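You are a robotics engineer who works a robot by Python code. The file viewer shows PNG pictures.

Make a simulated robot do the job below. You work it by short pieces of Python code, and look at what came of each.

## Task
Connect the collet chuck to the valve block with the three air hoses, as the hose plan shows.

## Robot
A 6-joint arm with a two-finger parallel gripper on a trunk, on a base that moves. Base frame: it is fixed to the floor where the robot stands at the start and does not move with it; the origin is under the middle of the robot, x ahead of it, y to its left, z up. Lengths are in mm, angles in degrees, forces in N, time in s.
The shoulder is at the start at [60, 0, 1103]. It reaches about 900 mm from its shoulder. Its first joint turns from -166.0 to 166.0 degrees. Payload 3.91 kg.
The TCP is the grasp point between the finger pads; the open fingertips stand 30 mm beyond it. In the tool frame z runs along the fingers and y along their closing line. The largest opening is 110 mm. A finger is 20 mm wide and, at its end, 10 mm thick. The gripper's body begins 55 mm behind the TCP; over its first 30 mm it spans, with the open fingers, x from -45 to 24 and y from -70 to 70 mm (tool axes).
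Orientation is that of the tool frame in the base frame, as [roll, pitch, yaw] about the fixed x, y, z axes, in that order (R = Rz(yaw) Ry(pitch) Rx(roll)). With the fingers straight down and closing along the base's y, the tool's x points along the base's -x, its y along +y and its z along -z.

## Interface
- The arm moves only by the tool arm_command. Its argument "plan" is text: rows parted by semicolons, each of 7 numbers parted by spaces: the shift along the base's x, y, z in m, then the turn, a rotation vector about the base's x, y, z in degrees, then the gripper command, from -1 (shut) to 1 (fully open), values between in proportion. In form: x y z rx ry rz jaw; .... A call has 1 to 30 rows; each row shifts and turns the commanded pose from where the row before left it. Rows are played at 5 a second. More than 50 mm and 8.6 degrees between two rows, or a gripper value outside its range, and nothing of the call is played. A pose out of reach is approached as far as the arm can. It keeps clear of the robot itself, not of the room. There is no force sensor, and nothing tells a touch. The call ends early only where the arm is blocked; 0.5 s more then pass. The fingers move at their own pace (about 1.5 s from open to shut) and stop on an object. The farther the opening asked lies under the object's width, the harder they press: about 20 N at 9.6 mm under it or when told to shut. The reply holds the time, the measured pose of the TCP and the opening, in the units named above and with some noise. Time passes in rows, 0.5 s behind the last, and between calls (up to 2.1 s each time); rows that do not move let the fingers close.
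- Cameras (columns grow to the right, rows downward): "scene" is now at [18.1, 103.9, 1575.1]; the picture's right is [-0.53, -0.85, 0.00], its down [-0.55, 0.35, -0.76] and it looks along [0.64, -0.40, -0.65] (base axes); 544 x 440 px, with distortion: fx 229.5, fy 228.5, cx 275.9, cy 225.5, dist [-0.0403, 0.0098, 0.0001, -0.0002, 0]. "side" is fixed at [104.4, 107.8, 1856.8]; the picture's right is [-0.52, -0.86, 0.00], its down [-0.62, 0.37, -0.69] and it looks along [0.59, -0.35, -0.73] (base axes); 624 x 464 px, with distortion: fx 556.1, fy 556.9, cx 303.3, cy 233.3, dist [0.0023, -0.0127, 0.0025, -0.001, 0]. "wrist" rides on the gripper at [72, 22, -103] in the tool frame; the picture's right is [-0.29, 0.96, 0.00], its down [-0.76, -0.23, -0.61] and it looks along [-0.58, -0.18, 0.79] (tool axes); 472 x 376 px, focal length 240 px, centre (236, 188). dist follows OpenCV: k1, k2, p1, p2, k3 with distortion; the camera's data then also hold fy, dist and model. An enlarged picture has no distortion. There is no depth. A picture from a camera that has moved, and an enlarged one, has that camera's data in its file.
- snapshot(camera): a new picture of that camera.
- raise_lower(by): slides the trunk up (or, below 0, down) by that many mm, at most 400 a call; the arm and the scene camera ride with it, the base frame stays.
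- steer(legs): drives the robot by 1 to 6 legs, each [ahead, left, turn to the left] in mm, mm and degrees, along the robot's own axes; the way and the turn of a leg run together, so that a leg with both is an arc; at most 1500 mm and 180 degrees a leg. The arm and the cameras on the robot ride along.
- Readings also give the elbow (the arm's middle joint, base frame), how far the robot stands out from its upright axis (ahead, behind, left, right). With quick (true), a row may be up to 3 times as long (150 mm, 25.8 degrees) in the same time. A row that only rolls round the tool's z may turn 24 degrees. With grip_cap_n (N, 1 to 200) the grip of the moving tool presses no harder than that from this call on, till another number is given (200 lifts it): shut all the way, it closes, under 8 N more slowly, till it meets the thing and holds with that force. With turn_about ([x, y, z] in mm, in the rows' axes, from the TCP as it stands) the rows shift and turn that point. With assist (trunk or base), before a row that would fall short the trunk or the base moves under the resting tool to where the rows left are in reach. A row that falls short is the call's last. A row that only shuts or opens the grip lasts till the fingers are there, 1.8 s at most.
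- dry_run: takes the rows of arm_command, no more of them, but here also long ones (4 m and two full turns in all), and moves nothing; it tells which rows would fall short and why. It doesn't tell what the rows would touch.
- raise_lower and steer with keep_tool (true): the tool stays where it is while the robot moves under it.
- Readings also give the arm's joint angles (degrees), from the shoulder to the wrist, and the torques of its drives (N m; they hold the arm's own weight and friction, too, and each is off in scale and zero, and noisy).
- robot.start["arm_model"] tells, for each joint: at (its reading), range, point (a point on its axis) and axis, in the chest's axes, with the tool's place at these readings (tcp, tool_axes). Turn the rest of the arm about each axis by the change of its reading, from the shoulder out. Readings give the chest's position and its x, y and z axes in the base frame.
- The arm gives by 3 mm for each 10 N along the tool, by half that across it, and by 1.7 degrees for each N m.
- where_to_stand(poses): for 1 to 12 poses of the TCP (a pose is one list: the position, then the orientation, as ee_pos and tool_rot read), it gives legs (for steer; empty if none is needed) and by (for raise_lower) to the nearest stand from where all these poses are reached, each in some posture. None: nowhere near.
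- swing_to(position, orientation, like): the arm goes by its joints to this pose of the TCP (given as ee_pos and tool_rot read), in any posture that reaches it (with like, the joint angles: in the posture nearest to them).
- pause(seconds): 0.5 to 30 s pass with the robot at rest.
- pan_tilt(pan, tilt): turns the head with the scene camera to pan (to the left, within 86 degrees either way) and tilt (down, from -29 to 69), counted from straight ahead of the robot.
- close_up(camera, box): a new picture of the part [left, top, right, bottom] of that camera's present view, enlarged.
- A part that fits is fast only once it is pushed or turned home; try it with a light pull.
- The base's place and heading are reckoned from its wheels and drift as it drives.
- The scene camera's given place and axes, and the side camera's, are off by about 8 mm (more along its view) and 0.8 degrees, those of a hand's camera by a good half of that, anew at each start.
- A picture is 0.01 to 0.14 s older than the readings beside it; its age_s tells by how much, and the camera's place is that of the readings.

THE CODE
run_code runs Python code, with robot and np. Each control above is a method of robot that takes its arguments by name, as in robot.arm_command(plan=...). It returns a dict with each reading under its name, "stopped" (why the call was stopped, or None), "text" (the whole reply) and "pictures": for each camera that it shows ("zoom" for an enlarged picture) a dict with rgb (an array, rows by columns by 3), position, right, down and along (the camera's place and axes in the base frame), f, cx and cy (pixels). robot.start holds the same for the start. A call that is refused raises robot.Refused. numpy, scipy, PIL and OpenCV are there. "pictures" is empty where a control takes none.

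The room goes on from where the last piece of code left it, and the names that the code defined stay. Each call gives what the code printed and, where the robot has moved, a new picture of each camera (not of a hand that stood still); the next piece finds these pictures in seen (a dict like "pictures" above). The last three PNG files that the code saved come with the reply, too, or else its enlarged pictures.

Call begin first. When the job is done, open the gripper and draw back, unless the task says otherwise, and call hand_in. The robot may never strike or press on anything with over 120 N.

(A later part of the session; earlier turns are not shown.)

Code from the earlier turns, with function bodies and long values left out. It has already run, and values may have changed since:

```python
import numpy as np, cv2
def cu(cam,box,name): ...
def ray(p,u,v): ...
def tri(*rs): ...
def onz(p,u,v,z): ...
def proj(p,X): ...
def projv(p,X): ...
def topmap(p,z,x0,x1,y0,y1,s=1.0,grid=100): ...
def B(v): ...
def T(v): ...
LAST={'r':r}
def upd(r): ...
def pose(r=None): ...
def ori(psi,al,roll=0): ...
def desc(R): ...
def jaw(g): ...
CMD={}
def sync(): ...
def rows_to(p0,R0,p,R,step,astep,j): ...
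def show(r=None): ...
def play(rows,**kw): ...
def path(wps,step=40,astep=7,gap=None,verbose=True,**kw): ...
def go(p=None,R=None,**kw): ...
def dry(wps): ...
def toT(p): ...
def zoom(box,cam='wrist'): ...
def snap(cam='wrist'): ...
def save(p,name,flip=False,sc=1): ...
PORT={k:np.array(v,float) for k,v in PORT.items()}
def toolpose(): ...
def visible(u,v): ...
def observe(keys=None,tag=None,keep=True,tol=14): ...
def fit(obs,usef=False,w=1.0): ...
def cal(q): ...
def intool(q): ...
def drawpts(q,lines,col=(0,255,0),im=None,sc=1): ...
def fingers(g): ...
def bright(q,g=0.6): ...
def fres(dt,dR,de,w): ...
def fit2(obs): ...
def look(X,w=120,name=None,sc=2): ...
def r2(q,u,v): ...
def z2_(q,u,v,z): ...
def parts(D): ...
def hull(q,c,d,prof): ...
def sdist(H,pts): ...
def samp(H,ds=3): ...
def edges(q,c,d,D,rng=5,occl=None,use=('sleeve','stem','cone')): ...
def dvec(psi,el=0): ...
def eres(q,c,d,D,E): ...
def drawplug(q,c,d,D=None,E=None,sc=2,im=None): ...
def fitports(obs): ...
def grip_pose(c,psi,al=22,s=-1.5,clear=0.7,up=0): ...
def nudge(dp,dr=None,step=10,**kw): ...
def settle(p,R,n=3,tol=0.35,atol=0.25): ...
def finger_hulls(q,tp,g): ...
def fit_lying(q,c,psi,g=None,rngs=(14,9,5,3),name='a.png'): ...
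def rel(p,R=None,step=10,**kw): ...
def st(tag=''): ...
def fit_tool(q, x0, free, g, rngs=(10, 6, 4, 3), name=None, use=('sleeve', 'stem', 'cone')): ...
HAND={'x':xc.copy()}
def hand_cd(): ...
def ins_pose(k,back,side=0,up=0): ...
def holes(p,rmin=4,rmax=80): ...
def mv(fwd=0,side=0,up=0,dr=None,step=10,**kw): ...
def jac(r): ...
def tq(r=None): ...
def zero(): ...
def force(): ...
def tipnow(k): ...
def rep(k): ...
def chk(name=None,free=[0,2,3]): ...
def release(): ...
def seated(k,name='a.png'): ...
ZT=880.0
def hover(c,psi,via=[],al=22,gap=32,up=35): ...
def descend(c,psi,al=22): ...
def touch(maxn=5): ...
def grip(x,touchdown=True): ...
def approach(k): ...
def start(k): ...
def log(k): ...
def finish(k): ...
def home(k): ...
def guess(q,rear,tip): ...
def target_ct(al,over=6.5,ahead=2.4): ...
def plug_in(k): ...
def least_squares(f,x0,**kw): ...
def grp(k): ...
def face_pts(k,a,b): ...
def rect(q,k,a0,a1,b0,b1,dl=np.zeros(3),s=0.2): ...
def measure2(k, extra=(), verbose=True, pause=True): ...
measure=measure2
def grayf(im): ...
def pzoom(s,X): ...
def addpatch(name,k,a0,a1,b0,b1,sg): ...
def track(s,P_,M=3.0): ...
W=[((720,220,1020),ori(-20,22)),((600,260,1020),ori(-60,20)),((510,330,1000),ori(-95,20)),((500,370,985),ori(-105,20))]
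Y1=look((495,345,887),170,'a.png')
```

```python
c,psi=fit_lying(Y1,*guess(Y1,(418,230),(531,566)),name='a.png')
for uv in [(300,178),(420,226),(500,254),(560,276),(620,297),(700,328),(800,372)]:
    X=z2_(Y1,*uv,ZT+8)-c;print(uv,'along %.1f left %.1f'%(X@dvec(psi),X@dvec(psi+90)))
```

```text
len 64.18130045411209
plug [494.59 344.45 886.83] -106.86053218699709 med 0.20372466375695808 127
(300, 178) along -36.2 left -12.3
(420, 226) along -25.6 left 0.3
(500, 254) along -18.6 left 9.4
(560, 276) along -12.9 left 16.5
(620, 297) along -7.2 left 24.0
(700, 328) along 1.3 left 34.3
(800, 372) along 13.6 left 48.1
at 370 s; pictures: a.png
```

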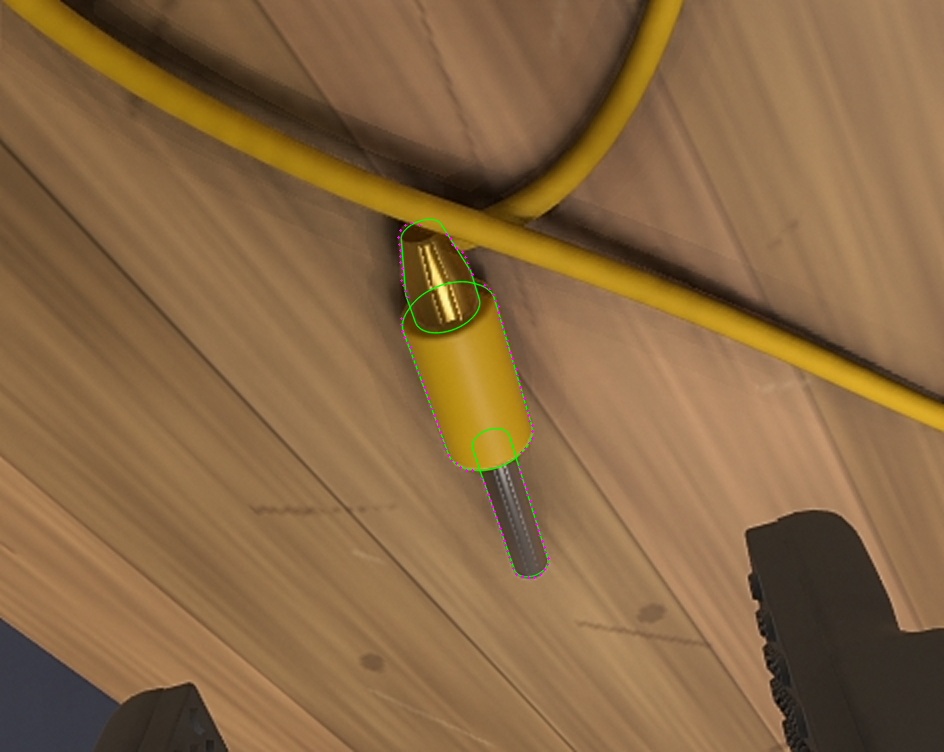

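```python
c,psi=hover(c,psi,gap=23)
pg,Rg=grip_pose(c,psi)
rel(pg+7*dvec(psi)+[0,0,14],Rg,step=8,verbose=False)
q=look(c,130);c,psi=fit_lying(q,c,psi,name=None);pg,Rg=grip_pose(c,psi)
rel(pg+7*dvec(psi)+[0,0,1.5],Rg,step=4,verbose=False);st()
q=look(c,130);c,psi=fit_lying(q,c,psi)
```

```text
every row is in reach
pos [497.74 354.89 946.9 ] ori [-106.76   22.      0.09] gap 22.9 q [-42.9, 21.8, 0.0, 96.6, -11.3, 80.9, 152.8] stop None err [-0.26 -0.83 -0.36]
plug [494.08 344.23 886.83] -106.89831839714635 med 0.46518693648766885 171
plug [494.76 344.63 886.83] -106.91465465258726 med 0.5069727712518031 152
 pos [497.11 349.9  914.7 ] cmd-err [1.32 0.46 1.42] ori [-107.11   22.3    -0.28] tq [0.9, -12.77, -0.32, -5.17, -0.25, 0.39, 0.05] gap 22.9
plug [493.62 344.36 886.83] -106.92269070693935 med 0.7078361559542401 164
at 374 s; pictures: scene, wrist, side, a.png
```

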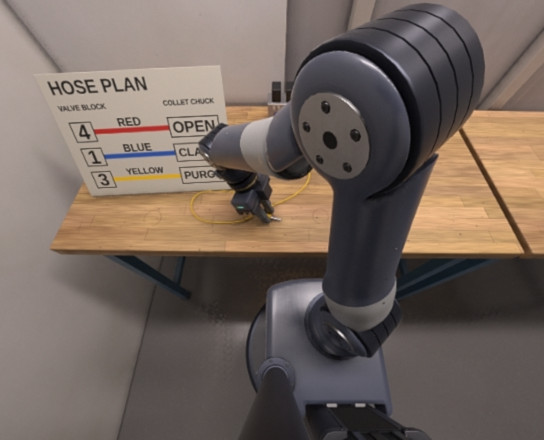

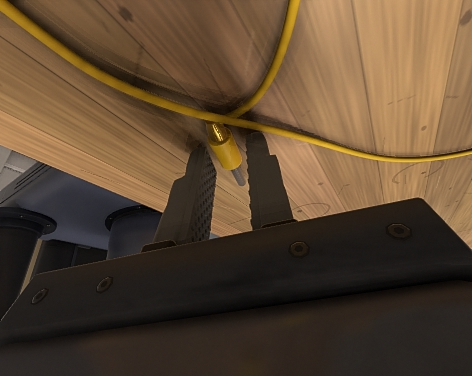

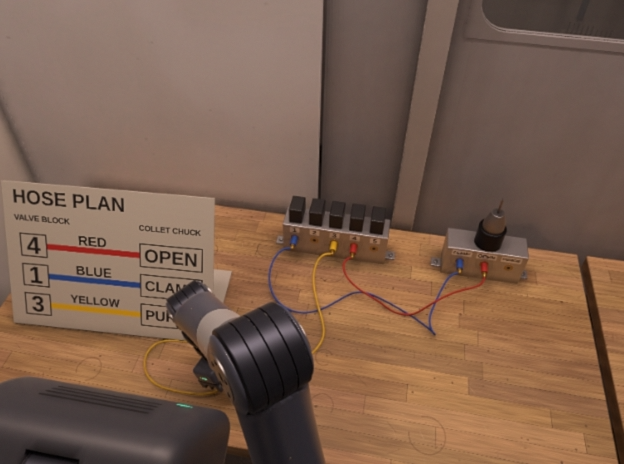

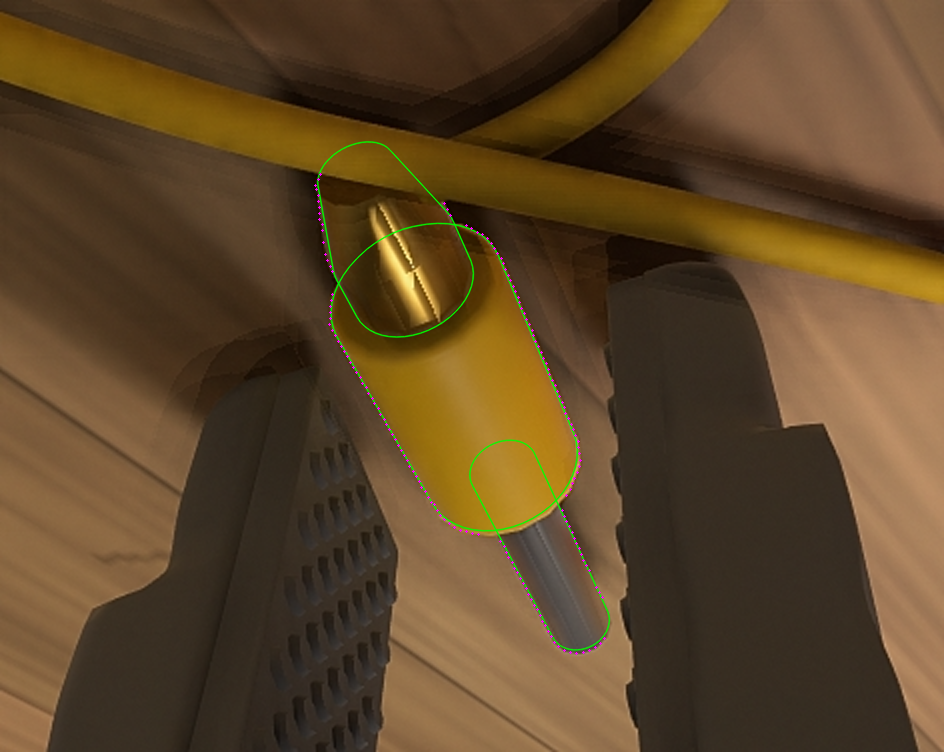

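```python
p_,R_=q['tool'];x=np.r_[R_.T@(c-p_),22.1,0]
for it in range(3):
    q=look(c,110);p_,R_=q['tool']
    x,c_,d_=fit_tool(q,x,[0,1,2,4],LAST['r']['finger_gap'],rngs=(14,9,5,3),name='a.png')
    e=R_@(c_-target_ct(22,6.3,2.0));print('to go',e)
    if np.linalg.norm(e[:2])<1.0 or np.linalg.norm(e)>12: break
    nudge(e,step=2,verbose=False);x[:3]=target_ct(22,6.3,2.0)
if np.linalg.norm(e)<2: grip(x)
```

```text
in tool [ 6.89 -0.8  25.62 22.1   0.19] tip [-30.17  -0.67  40.67] med 0.25 201
to go [ 1.3   7.04 -1.18]
in tool [ 0.46  0.72 26.52 22.1   0.2 ] tip [-36.6    0.86  41.57] med 0.45 141
to go [0.93 0.57 0.42]
in tool [-0.43  0.48 27.09 22.1   0.2 ] tip [-37.49   0.62  42.14] med 0.41 142
to go [ 0.39 -0.35  0.23]
  z 912.1 F [ 0.6 -0.3 -0.6]
  z 913.1 F [-1.3 -0.1 -1.1]
  z 913.1 F [ 0.3 -0.2 -5.5]
in tool [-1.3   0.33 26.03 22.1   0.13] tip [-38.36   0.42  41.08] med 0.40 134
gap 12.7
in tool [-2.07  0.   27.33 22.1   0.  ] tip [-39.13   0.    42.38] med 0.40 37
in tool [-1.95  0.   27.58 20.18  0.  ] tip [-39.5    0.    41.38] med 0.45 41
at 381 s; pictures: scene, wrist, side, a.png, b.png
```

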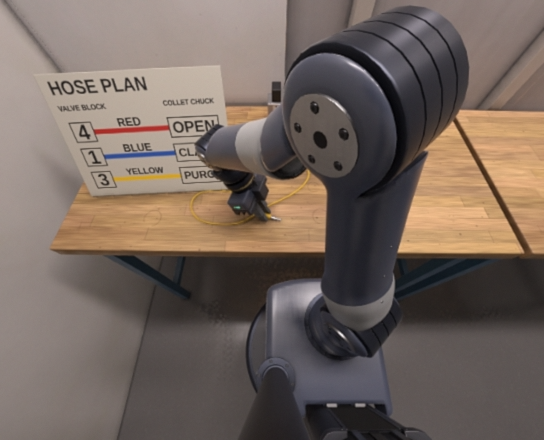

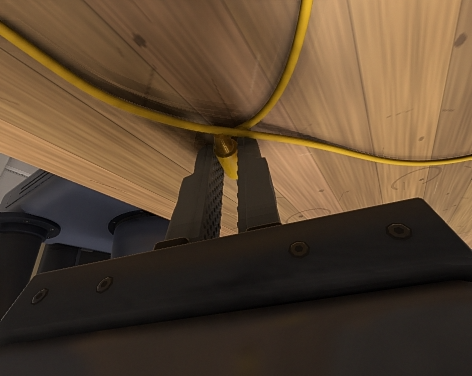

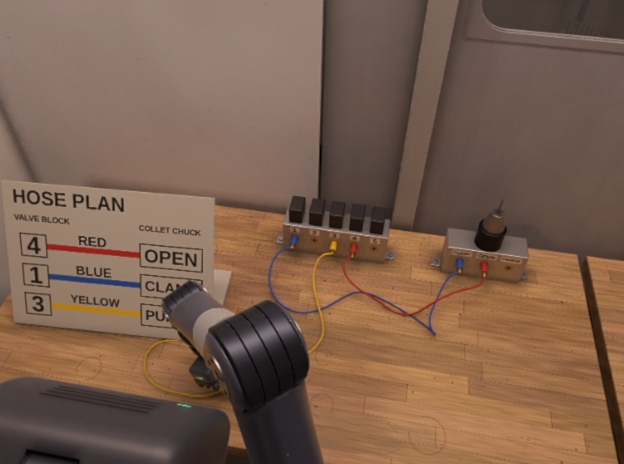

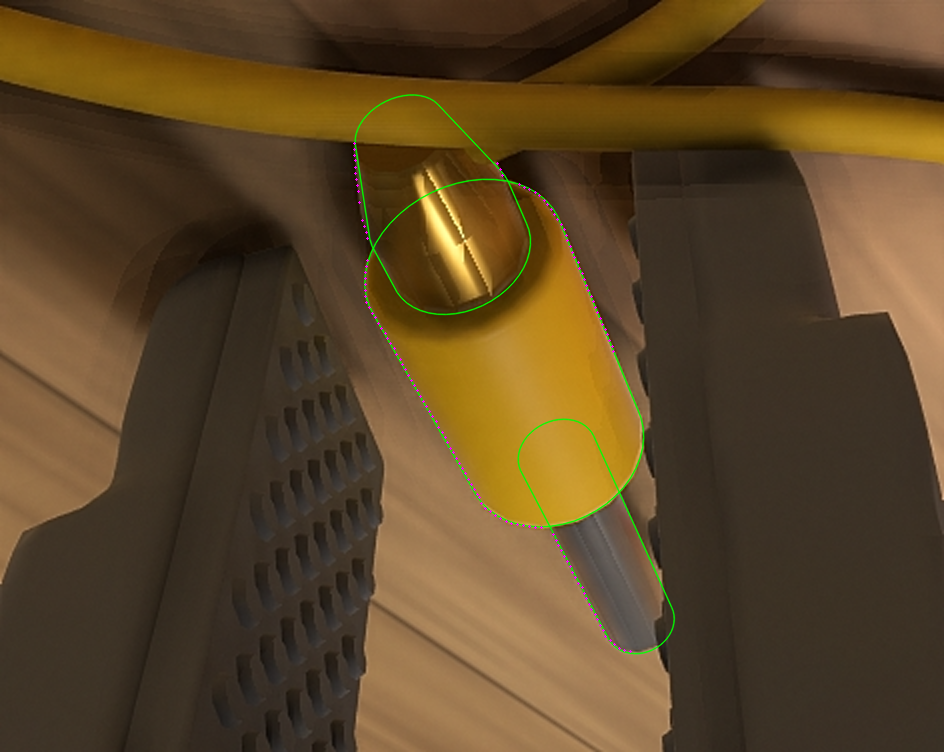

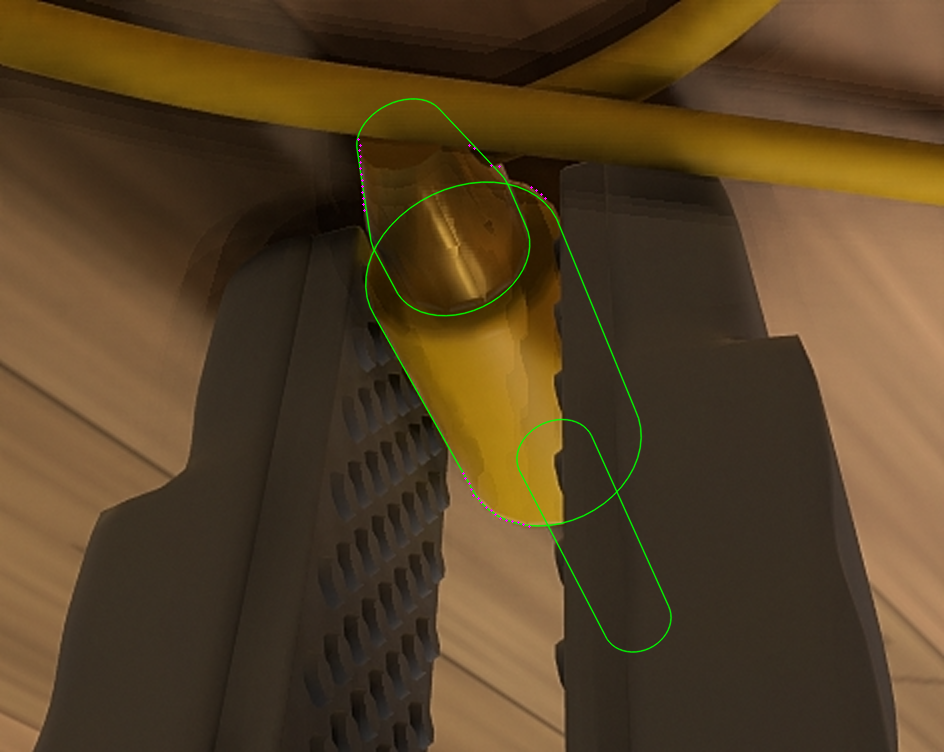

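```python
nudge([0,0,8],step=4,verbose=False)
W=[(CMD['p']+[0,-60,8],None),((505,200,965),ori(-90,22)),((530,80,975),ori(-70,22))]
path(W,step=15,astep=4)
chk('b.png',[0,2]);chk()
```

```text
pos [530.11  80.13 975.8 ] ori [-70.11  21.9   -0.28] gap 12.8 q [2.6, 2.3, 0.0, 113.7, -24.2, 57.7, 78.7] stop None err [0.11 0.13 0.8 ]
in tool [-2.05  0.   27.58 22.1   0.  ] tip [-39.11   0.    42.63] med 0.58 59
in tool [-2.35  0.   27.95 21.25  0.  ] tip [-39.63   0.    42.45] med 0.50 64
at 387 s; pictures: scene, wrist, side, b.png
```

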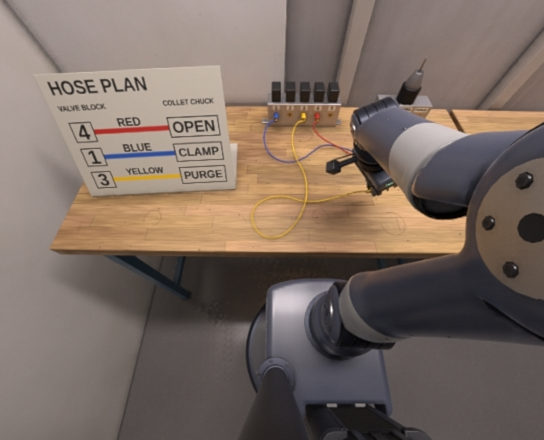

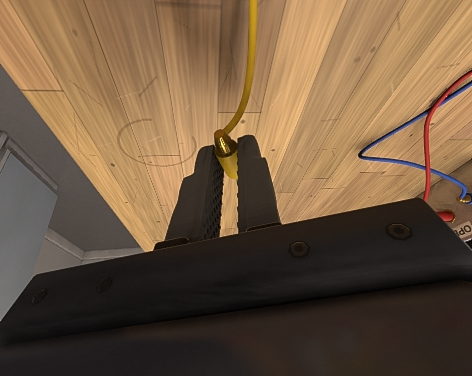

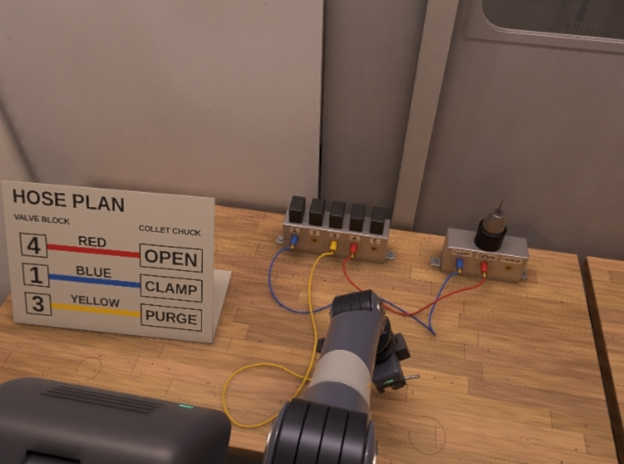

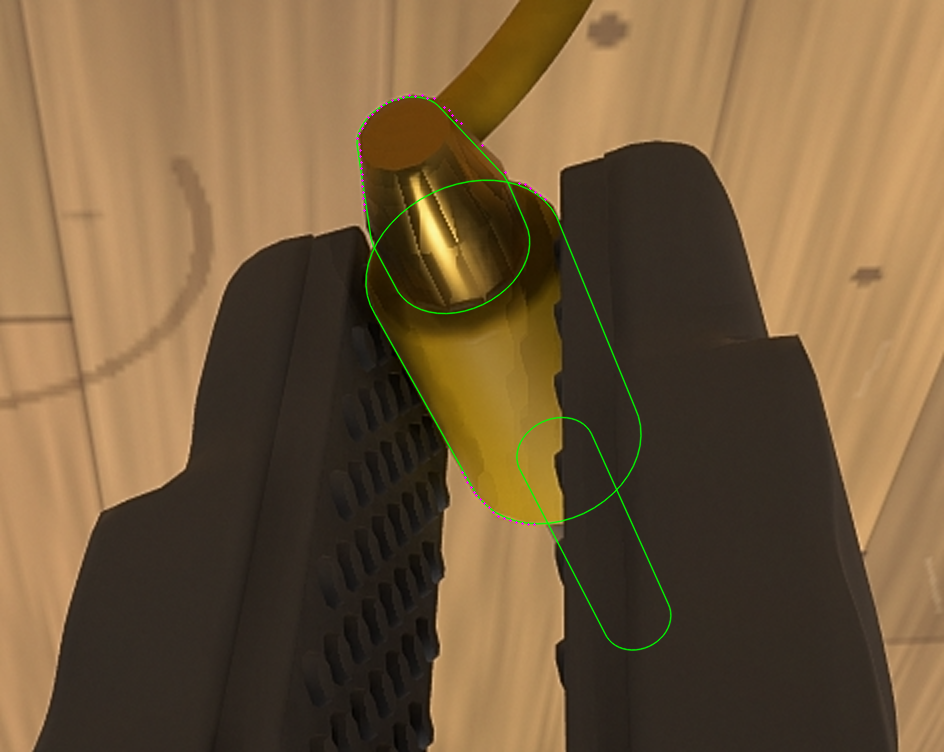

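```python
HAND['x']=np.array([-2.1,0,27.6,21.8,0])
W=[((590,-60,980),ori(-45,22)),((680,-135,980),ori(-15,22)),((730,-145,975),ori(0,22)),ins_pose('PURGE',30,14.5,3)]
path(W,step=15,astep=4)
chk('b.png',[0,2]);chk()
p,R=ins_pose('PURGE',6,14.5);rel(p,R,step=10,verbose=False)
e,ang=measure('PURGE')
qa=cal(zoom([240,100,440,260]));qb=cal(zoom([90,130,250,258]));dl=LAST['fit'][1][:3]
ia,ma=rect(qa,'OPEN',-90,90,-55,35,dl);ib,mb=rect(qb,'OPEN',-90,90,-55,35,dl)
save(np.where(ma[...,None],ia,np.where(mb[...,None],ib,0)).astype(np.uint8),'a.png')
```

```text
pos [ 774.79 -138.01  959.6 ] ori [-0.74 21.9  -0.09] gap 12.8 q [32.5, 44.7, 0.0, 58.2, 13.5, 58.9, -37.5] stop None err [0.07 1.22 2.55]
in tool [-2.1   0.   27.61 21.8   0.  ] tip [-39.24   0.    42.47] med 0.71 61
in tool [-2.43  0.   28.01 20.83  0.  ] tip [-39.82   0.    42.24] med 0.58 63
PURGE marks ['PURGE', 'lblC'] shift [ 0.83  0.32 -0.8  -0.14  0.01] res 0.1 sd | back,side,up [ 5.29 14.9  -1.31] yaw,el [-0.03  0.07]
at 395 s; pictures: scene, wrist, side, b.png, a.png
```

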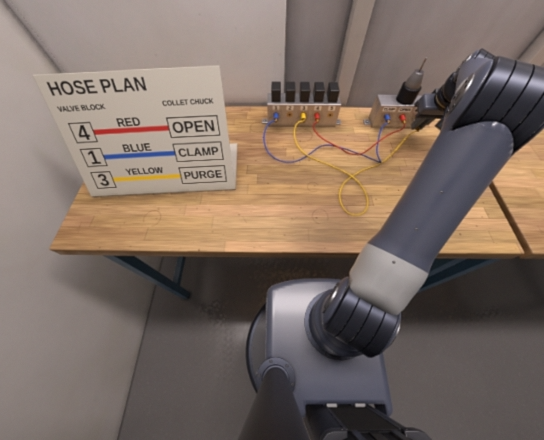

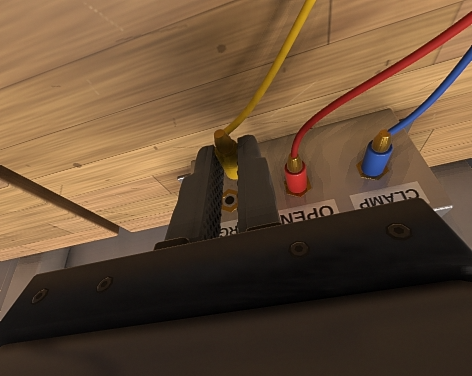

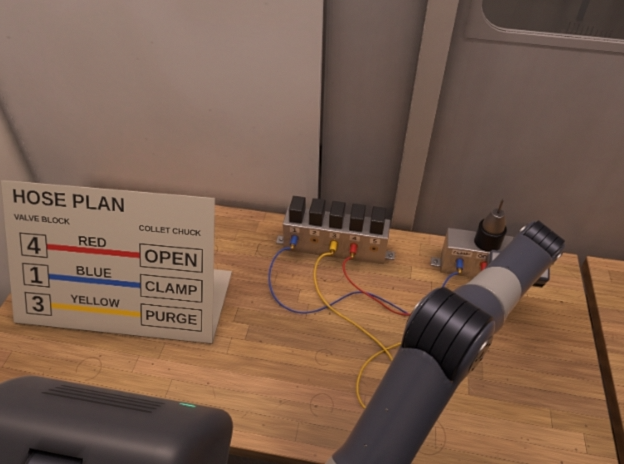

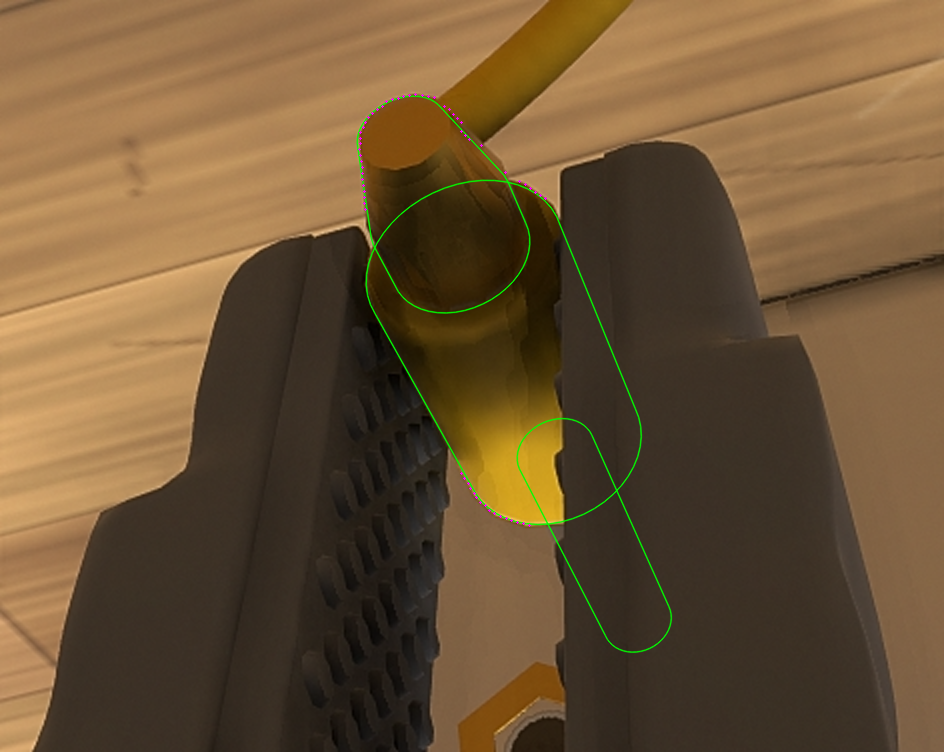

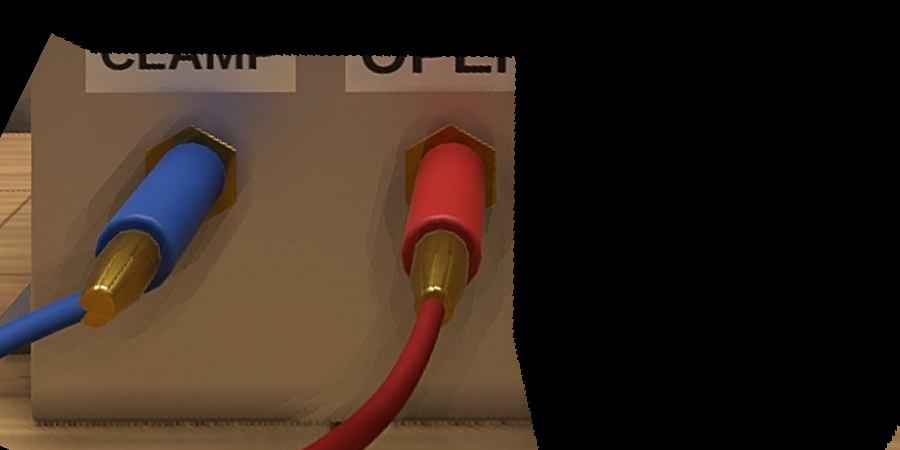

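```python
addpatch('lblO','OPEN',-8,23,14.5,23.5,0.06)
e,ang=measure('PURGE')
mv(e[0]-4,-e[1],-e[2]);e,_=measure('PURGE')
plug_in('PURGE')
```

```text
lblO 1.0
PURGE marks ['PURGE', 'lblC', 'lblO'] shift [ 0.87  0.34 -0.77 -0.14  0.02] res 0.1 sd | back,side,up [ 5.32 14.87 -1.24] yaw,el [-0.03  0.08]
PURGE marks ['lblC', 'lblO'] shift [-0.04 -0.05 -0.08  0.02  0.08] res 0.2 sd | back,side,up [ 4.74 -0.92 -0.33] yaw,el [-0.03  0.05]
PURGE marks ['lblC', 'lblO'] shift [-0.1   0.01 -0.07  0.03  0.08] res 0.2 sd | back,side,up [ 4.73 -0.91 -0.21] yaw,el [-0.03  0.06]
PURGE marks ['lblC', 'lblO'] shift [ 0.57  0.87 -0.47 -0.02 -0.06] res 0.2 sd | back,side,up [ 2.45 -0.09 -0.38] yaw,el [-0.1   0.19]
tip [-0.34 -0.26  1.44] F [ 0.2  0.1 -0.5] lag [-0.9 -0.7 -2.3] ori [-0.74 21.9  -0.09] gap 12.7
tip [-2.79  0.14  1.35] F [ 1.2 -0.9 -1.1] lag [-0.9 -0.9 -2.3] ori [-0.66 21.8   0.09] gap 12.7
tip [-4.14  0.77  0.54] F [ 1.3 -1.2 -1.8] lag [ 0.3 -1.7 -1.4] ori [-0.8 21.9 -0. ] gap 12.7
tip [-6.06 -0.59  1.84] F [ 1.4 -1.  -2.2] lag [ 0.9 -0.4 -2.7] ori [-0.8 21.9 -0. ] gap 12.7
PURGE marks ['lblC', 'lblO'] shift [ 0.91 -1.55  0.2  -0.04  0.02] res 0.2 sd | back,side,up [-5.94  0.14  0.96] yaw,el [0.02 0.25]
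in tool [-2.29  0.   27.84 21.18  0.  ] tip [-39.59   0.    42.29] med 0.48 64
(8.9:1) (10.0:3) (10.6:4) (13.2:3) (16.1:4) (16.7:7) (17.4:9) (18.0:11) (18.4:15) (22.1:10) (24.4:10) (27.5:10) (28.1:10) (28.2:14) (28.2:19) 
depth 27.85 side -0.14 up 0.66 F [19.5 -3.7 -0.4]
in tool [-1.84  0.   27.53 21.97  0.  ] tip [-38.94   0.    42.49] med 0.27 61
depth 27.85 side -0.08 up 0.86 F [-8.5  0.8 -0.4]
in tool [-1.85  0.   27.43 21.73  0.  ] tip [-39.01   0.    42.24] med 0.44 64
depth 27.92 side -0.12 up 0.44 F [16.6 -1.9  0.1]
depth 27.91 side -0.11 up 0.62 F [1.8 2.  0.1]
pos [ 799.99 -153.44  996.9 ] ori [-10.3  21.8  -0. ] gap 69.7 q [31.4, 47.2, 0.0, 47.3, 8.8, 65.3, -24.1] stop None err [-0.76  0.2   0.25]
at 424 s; pictures: scene, wrist, side, a.png, b.png
```

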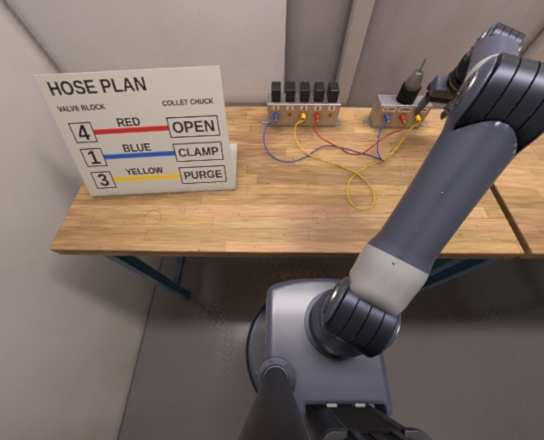

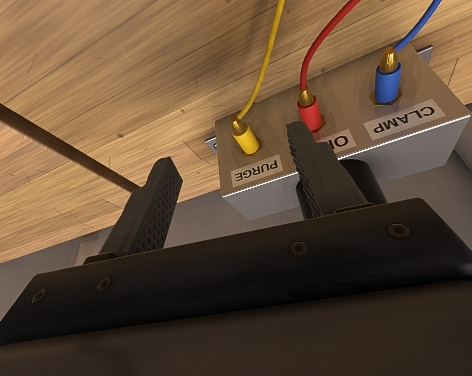

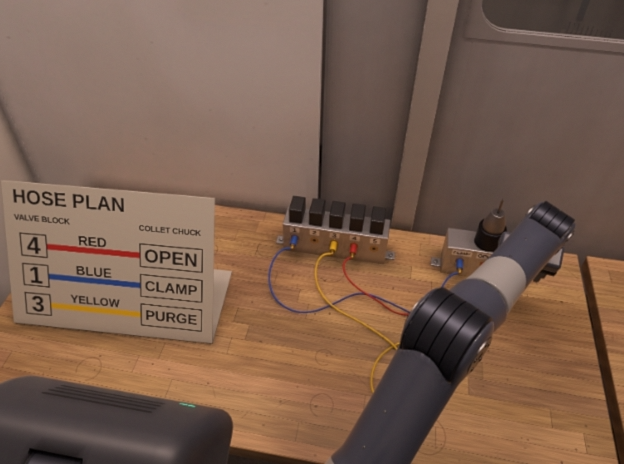

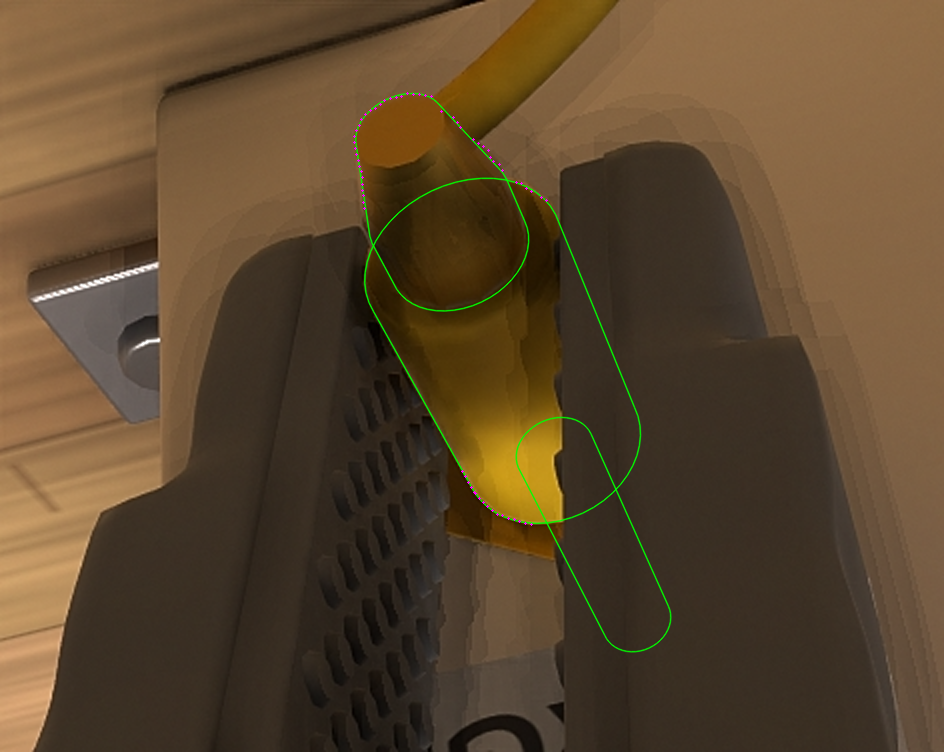

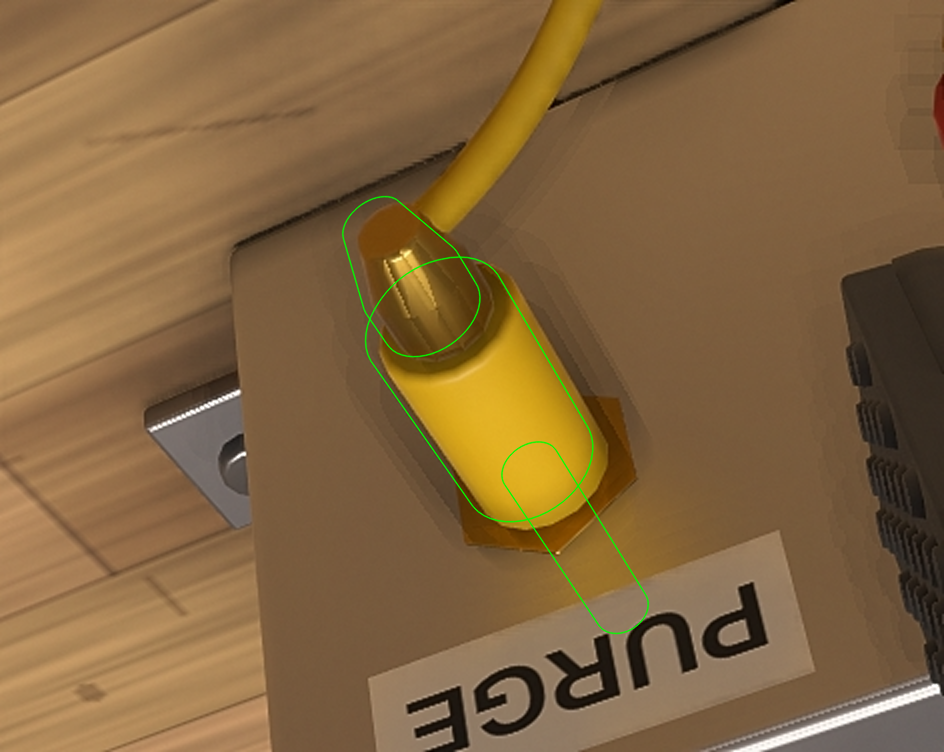

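```python
sync()
path([((770,-150,1030),ori(0,20)),((780,-160,1025),ori(45,15))],gap=110)
q1=look(PORT['OPEN']-[12,0,0],150);save(q1,'a.png',flip=True,sc=2)
path([((740,0,1040),ori(35,15)),((785,175,1030),ori(45,15))])
q2=look((PORT['2']+PORT['3'])/2-[12,0,0],180);save(q2,'b.png',flip=True,sc=2)
```

```text
pos [ 778.91 -160.47 1025.9 ] ori [44.95 15.   -0.19] gap 109.9 q [35.0, 56.9, 0.0, 23.7, 14.9, 96.4, -78.7] stop None err [-1.09 -0.47  0.9 ]
pos [ 787.3   175.81 1030.7 ] ori [44.88 15.2   0.29] gap 109.9 q [2.8, 35.0, 0.0, 60.5, 11.9, 74.7, -50.4] stop None err [2.3  0.81 0.7 ]
at 430 s; pictures: scene, wrist, side, a.png, b.png
```

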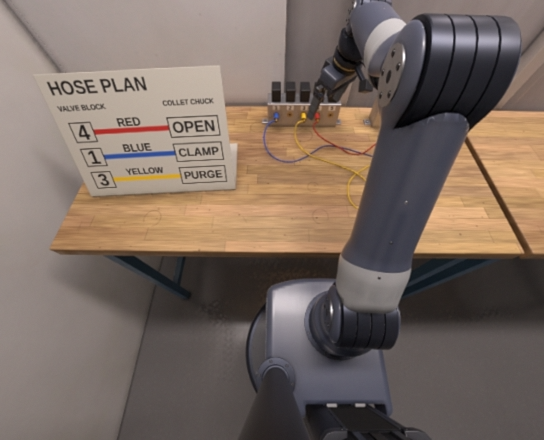

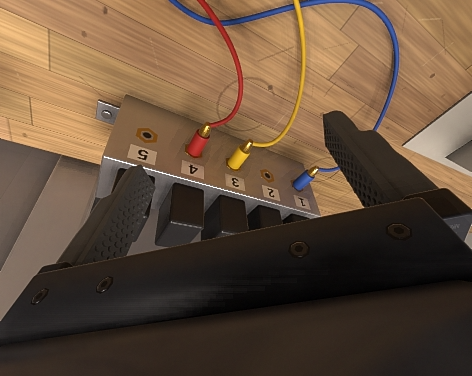

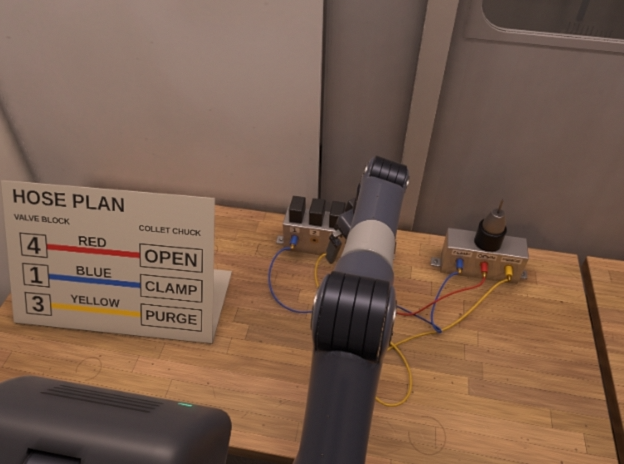

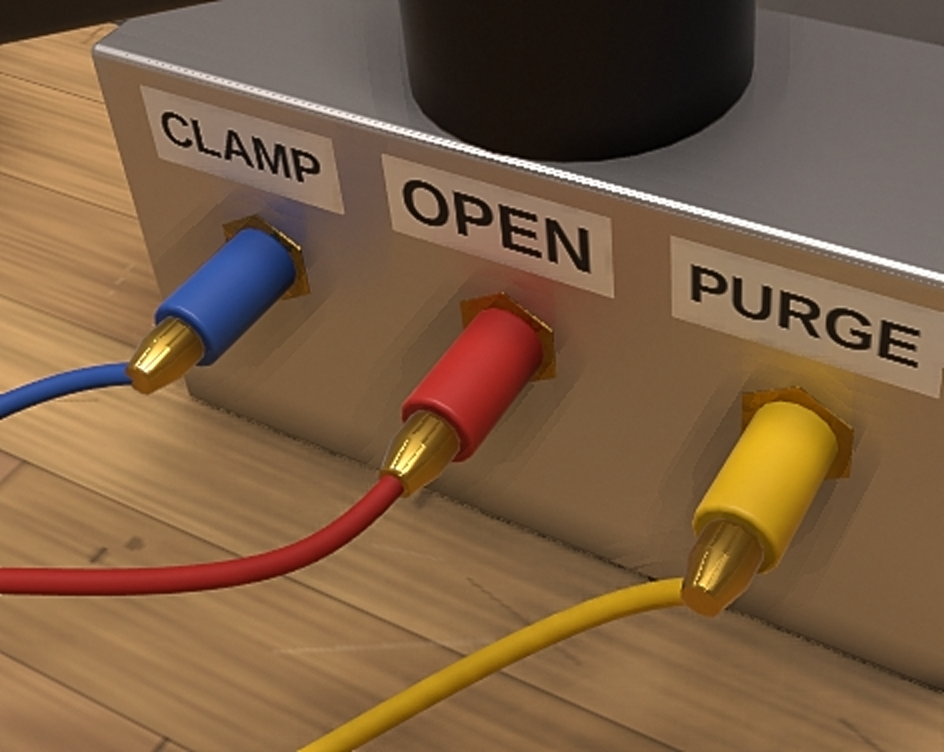

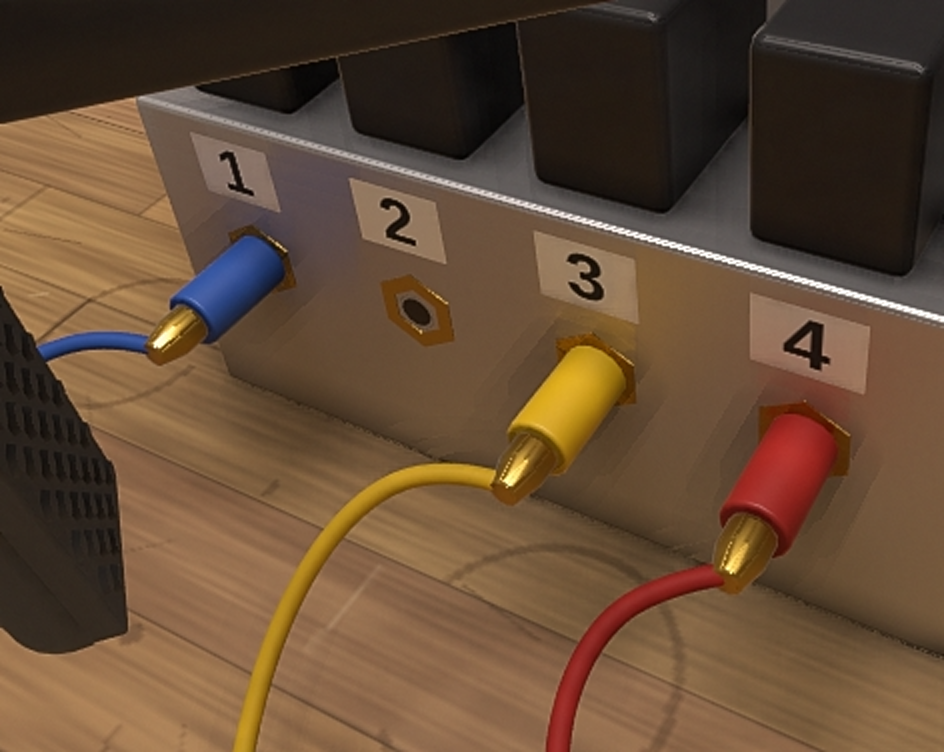

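```python
W=[((700,140,1100),ori(20,15)),((560,-60,1140),ori(-20,12)),((420,-200,1140),ori(-55,10))]
dry(W);path(W,gap=110)
upd(robot.pause(seconds=8));show()
save(zoom([250,185,560,415],'side'),'a.png')
save(zoom([0,170,240,350],'side'),'b.png')
```

```text
every row is in reach
pos [ 420.28 -200.9  1140.4 ] ori [-54.8  10.1   0. ] gap 109.9 q [63.1, 11.1, 0.0, 73.1, 1.5, 85.8, -8.8] stop None err [ 0.28 -0.9   0.4 ]
pos [ 420.28 -200.9  1140.4 ] ori [-54.8  10.1   0. ] gap 109.9 q [63.1, 11.1, 0.0, 73.1, 1.5, 85.8, -8.8] stop None err [ 0.28 -0.9   0.4 ]
at 442 s; pictures: scene, wrist, side, a.png, b.png
```

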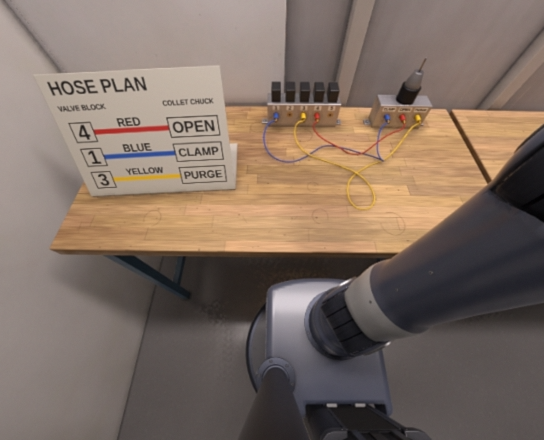

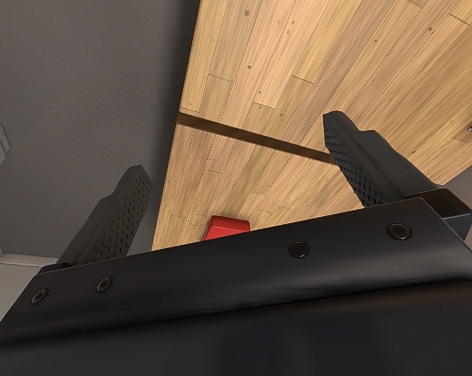

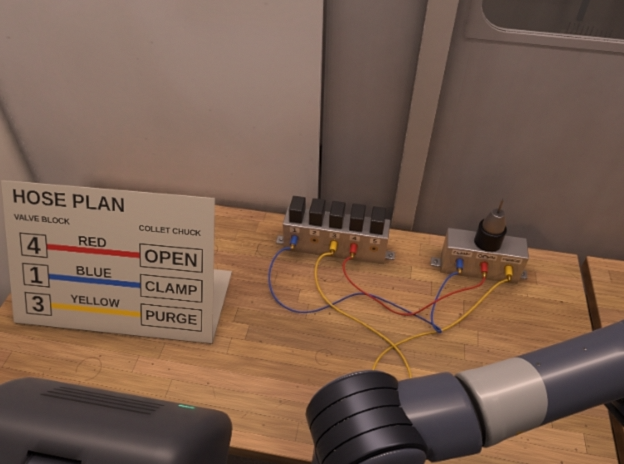

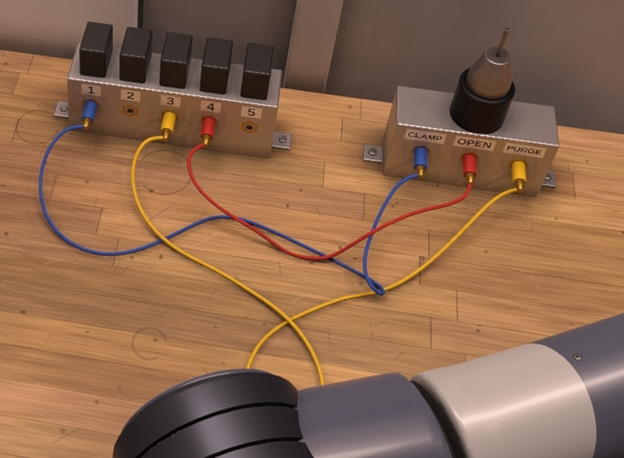

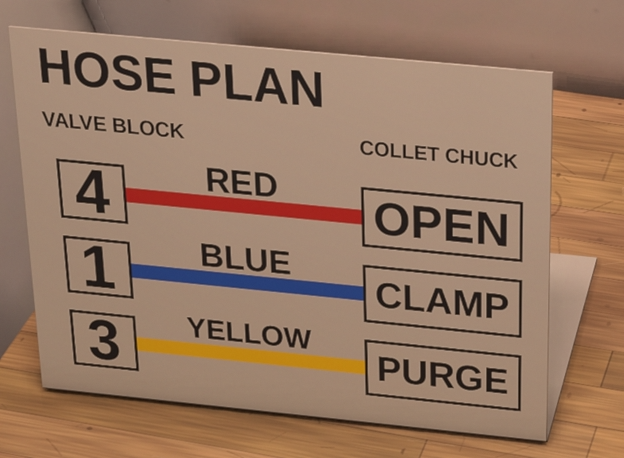

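```python
sd=toT(seen['side']);sc=toT(seen['scene'])
print(tri(ray(sd,440,331),ray(sc,383,159)))
path([((520,-100,1100),ori(10,15)),((600,-100,1020),ori(50,25))])
q=look((680,-20,900),200);save(q,'a.png',flip=True,sc=2)
```

```text
(array([669.4 ,  -2.12, 915.96]), [1.03, 1.03])
pos [ 599.97 -100.47 1022.2 ] ori [49.9 25.3 -0. ] gap 109.9 q [46.5, 26.8, 0.0, 76.5, 25.4, 81.0, -102.0] stop None err [-0.03 -0.47  2.2 ]
at 447 s; pictures: scene, wrist, side, a.png
```

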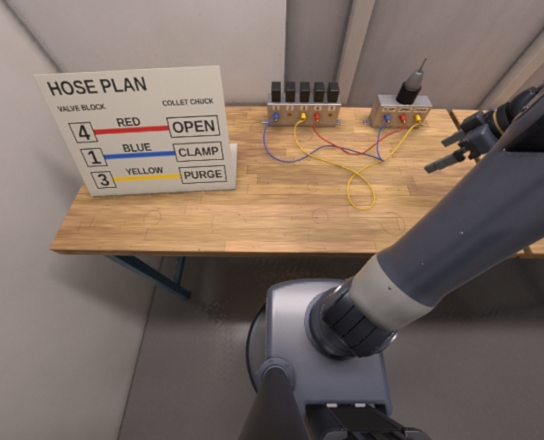

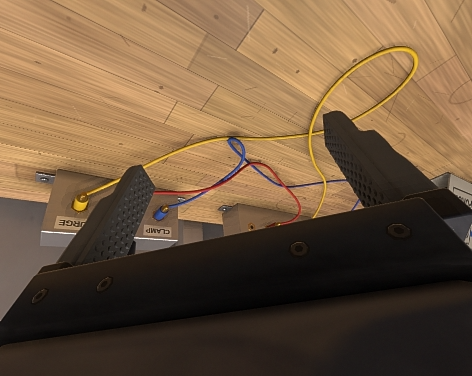

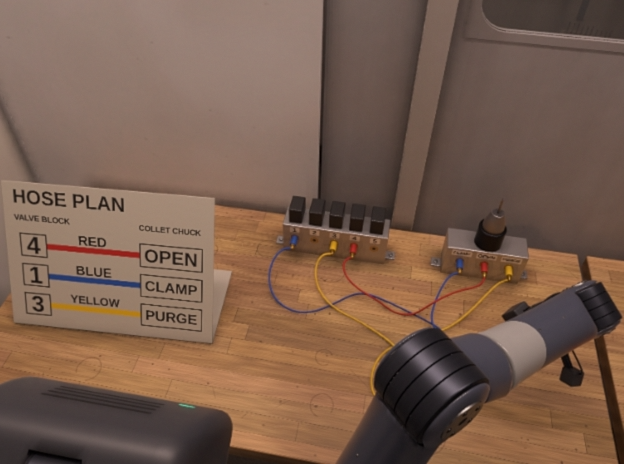

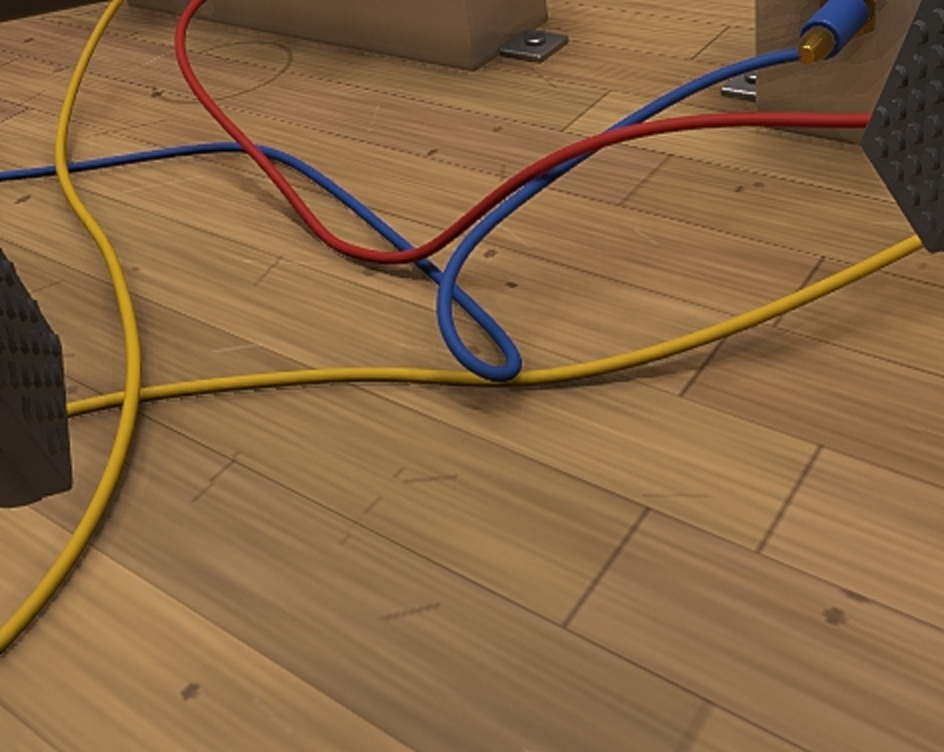

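```python
path([((560,-100,1100),ori(30,18)),((420,-200,1140),ori(-55,10))],gap=110)
upd(robot.pause(seconds=3));show()
save(zoom([270,190,545,320],'side'),'a.png')
```

```text
pos [ 418.91 -201.32 1140.2 ] ori [-54.72  10.1   -0.1 ] gap 109.9 q [63.3, 11.1, 0.0, 73.1, 1.6, 85.8, -9.2] stop None err [-1.09 -1.32  0.2 ]
pos [ 418.91 -201.32 1140.3 ] ori [-54.72  10.2   -0.1 ] gap 109.9 q [63.3, 11.1, 0.0, 73.1, 1.6, 85.8, -9.2] stop None err [-1.09 -1.32  0.3 ]
at 455 s; pictures: scene, wrist, side, a.png
```

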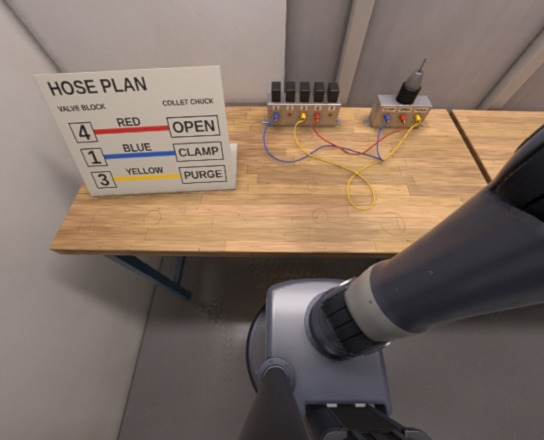

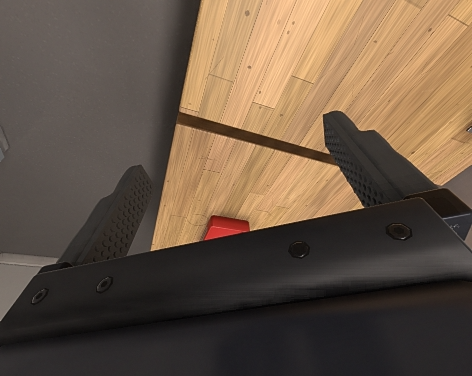

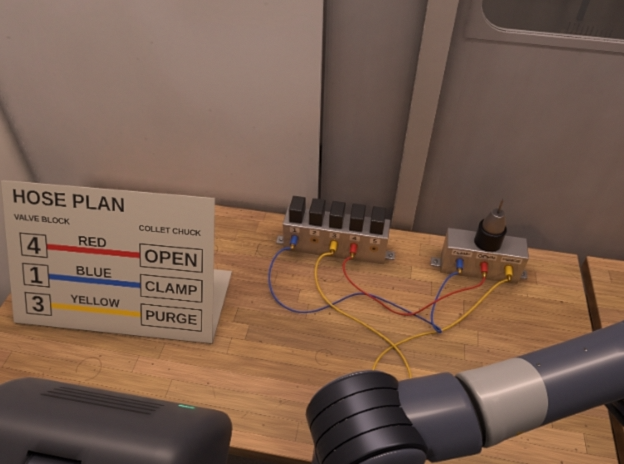

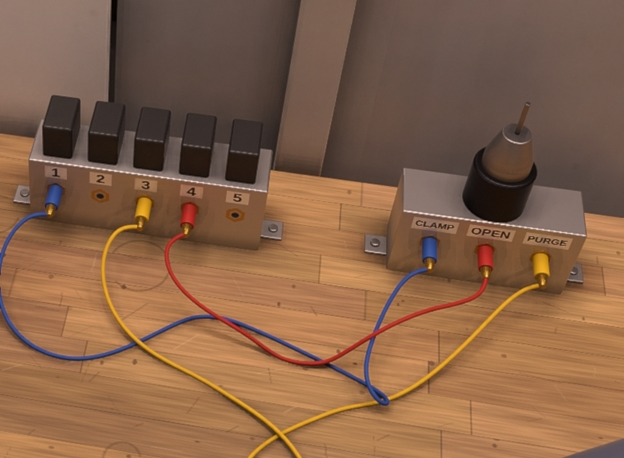

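Request:
hand_in()

```text
Handed in.
```

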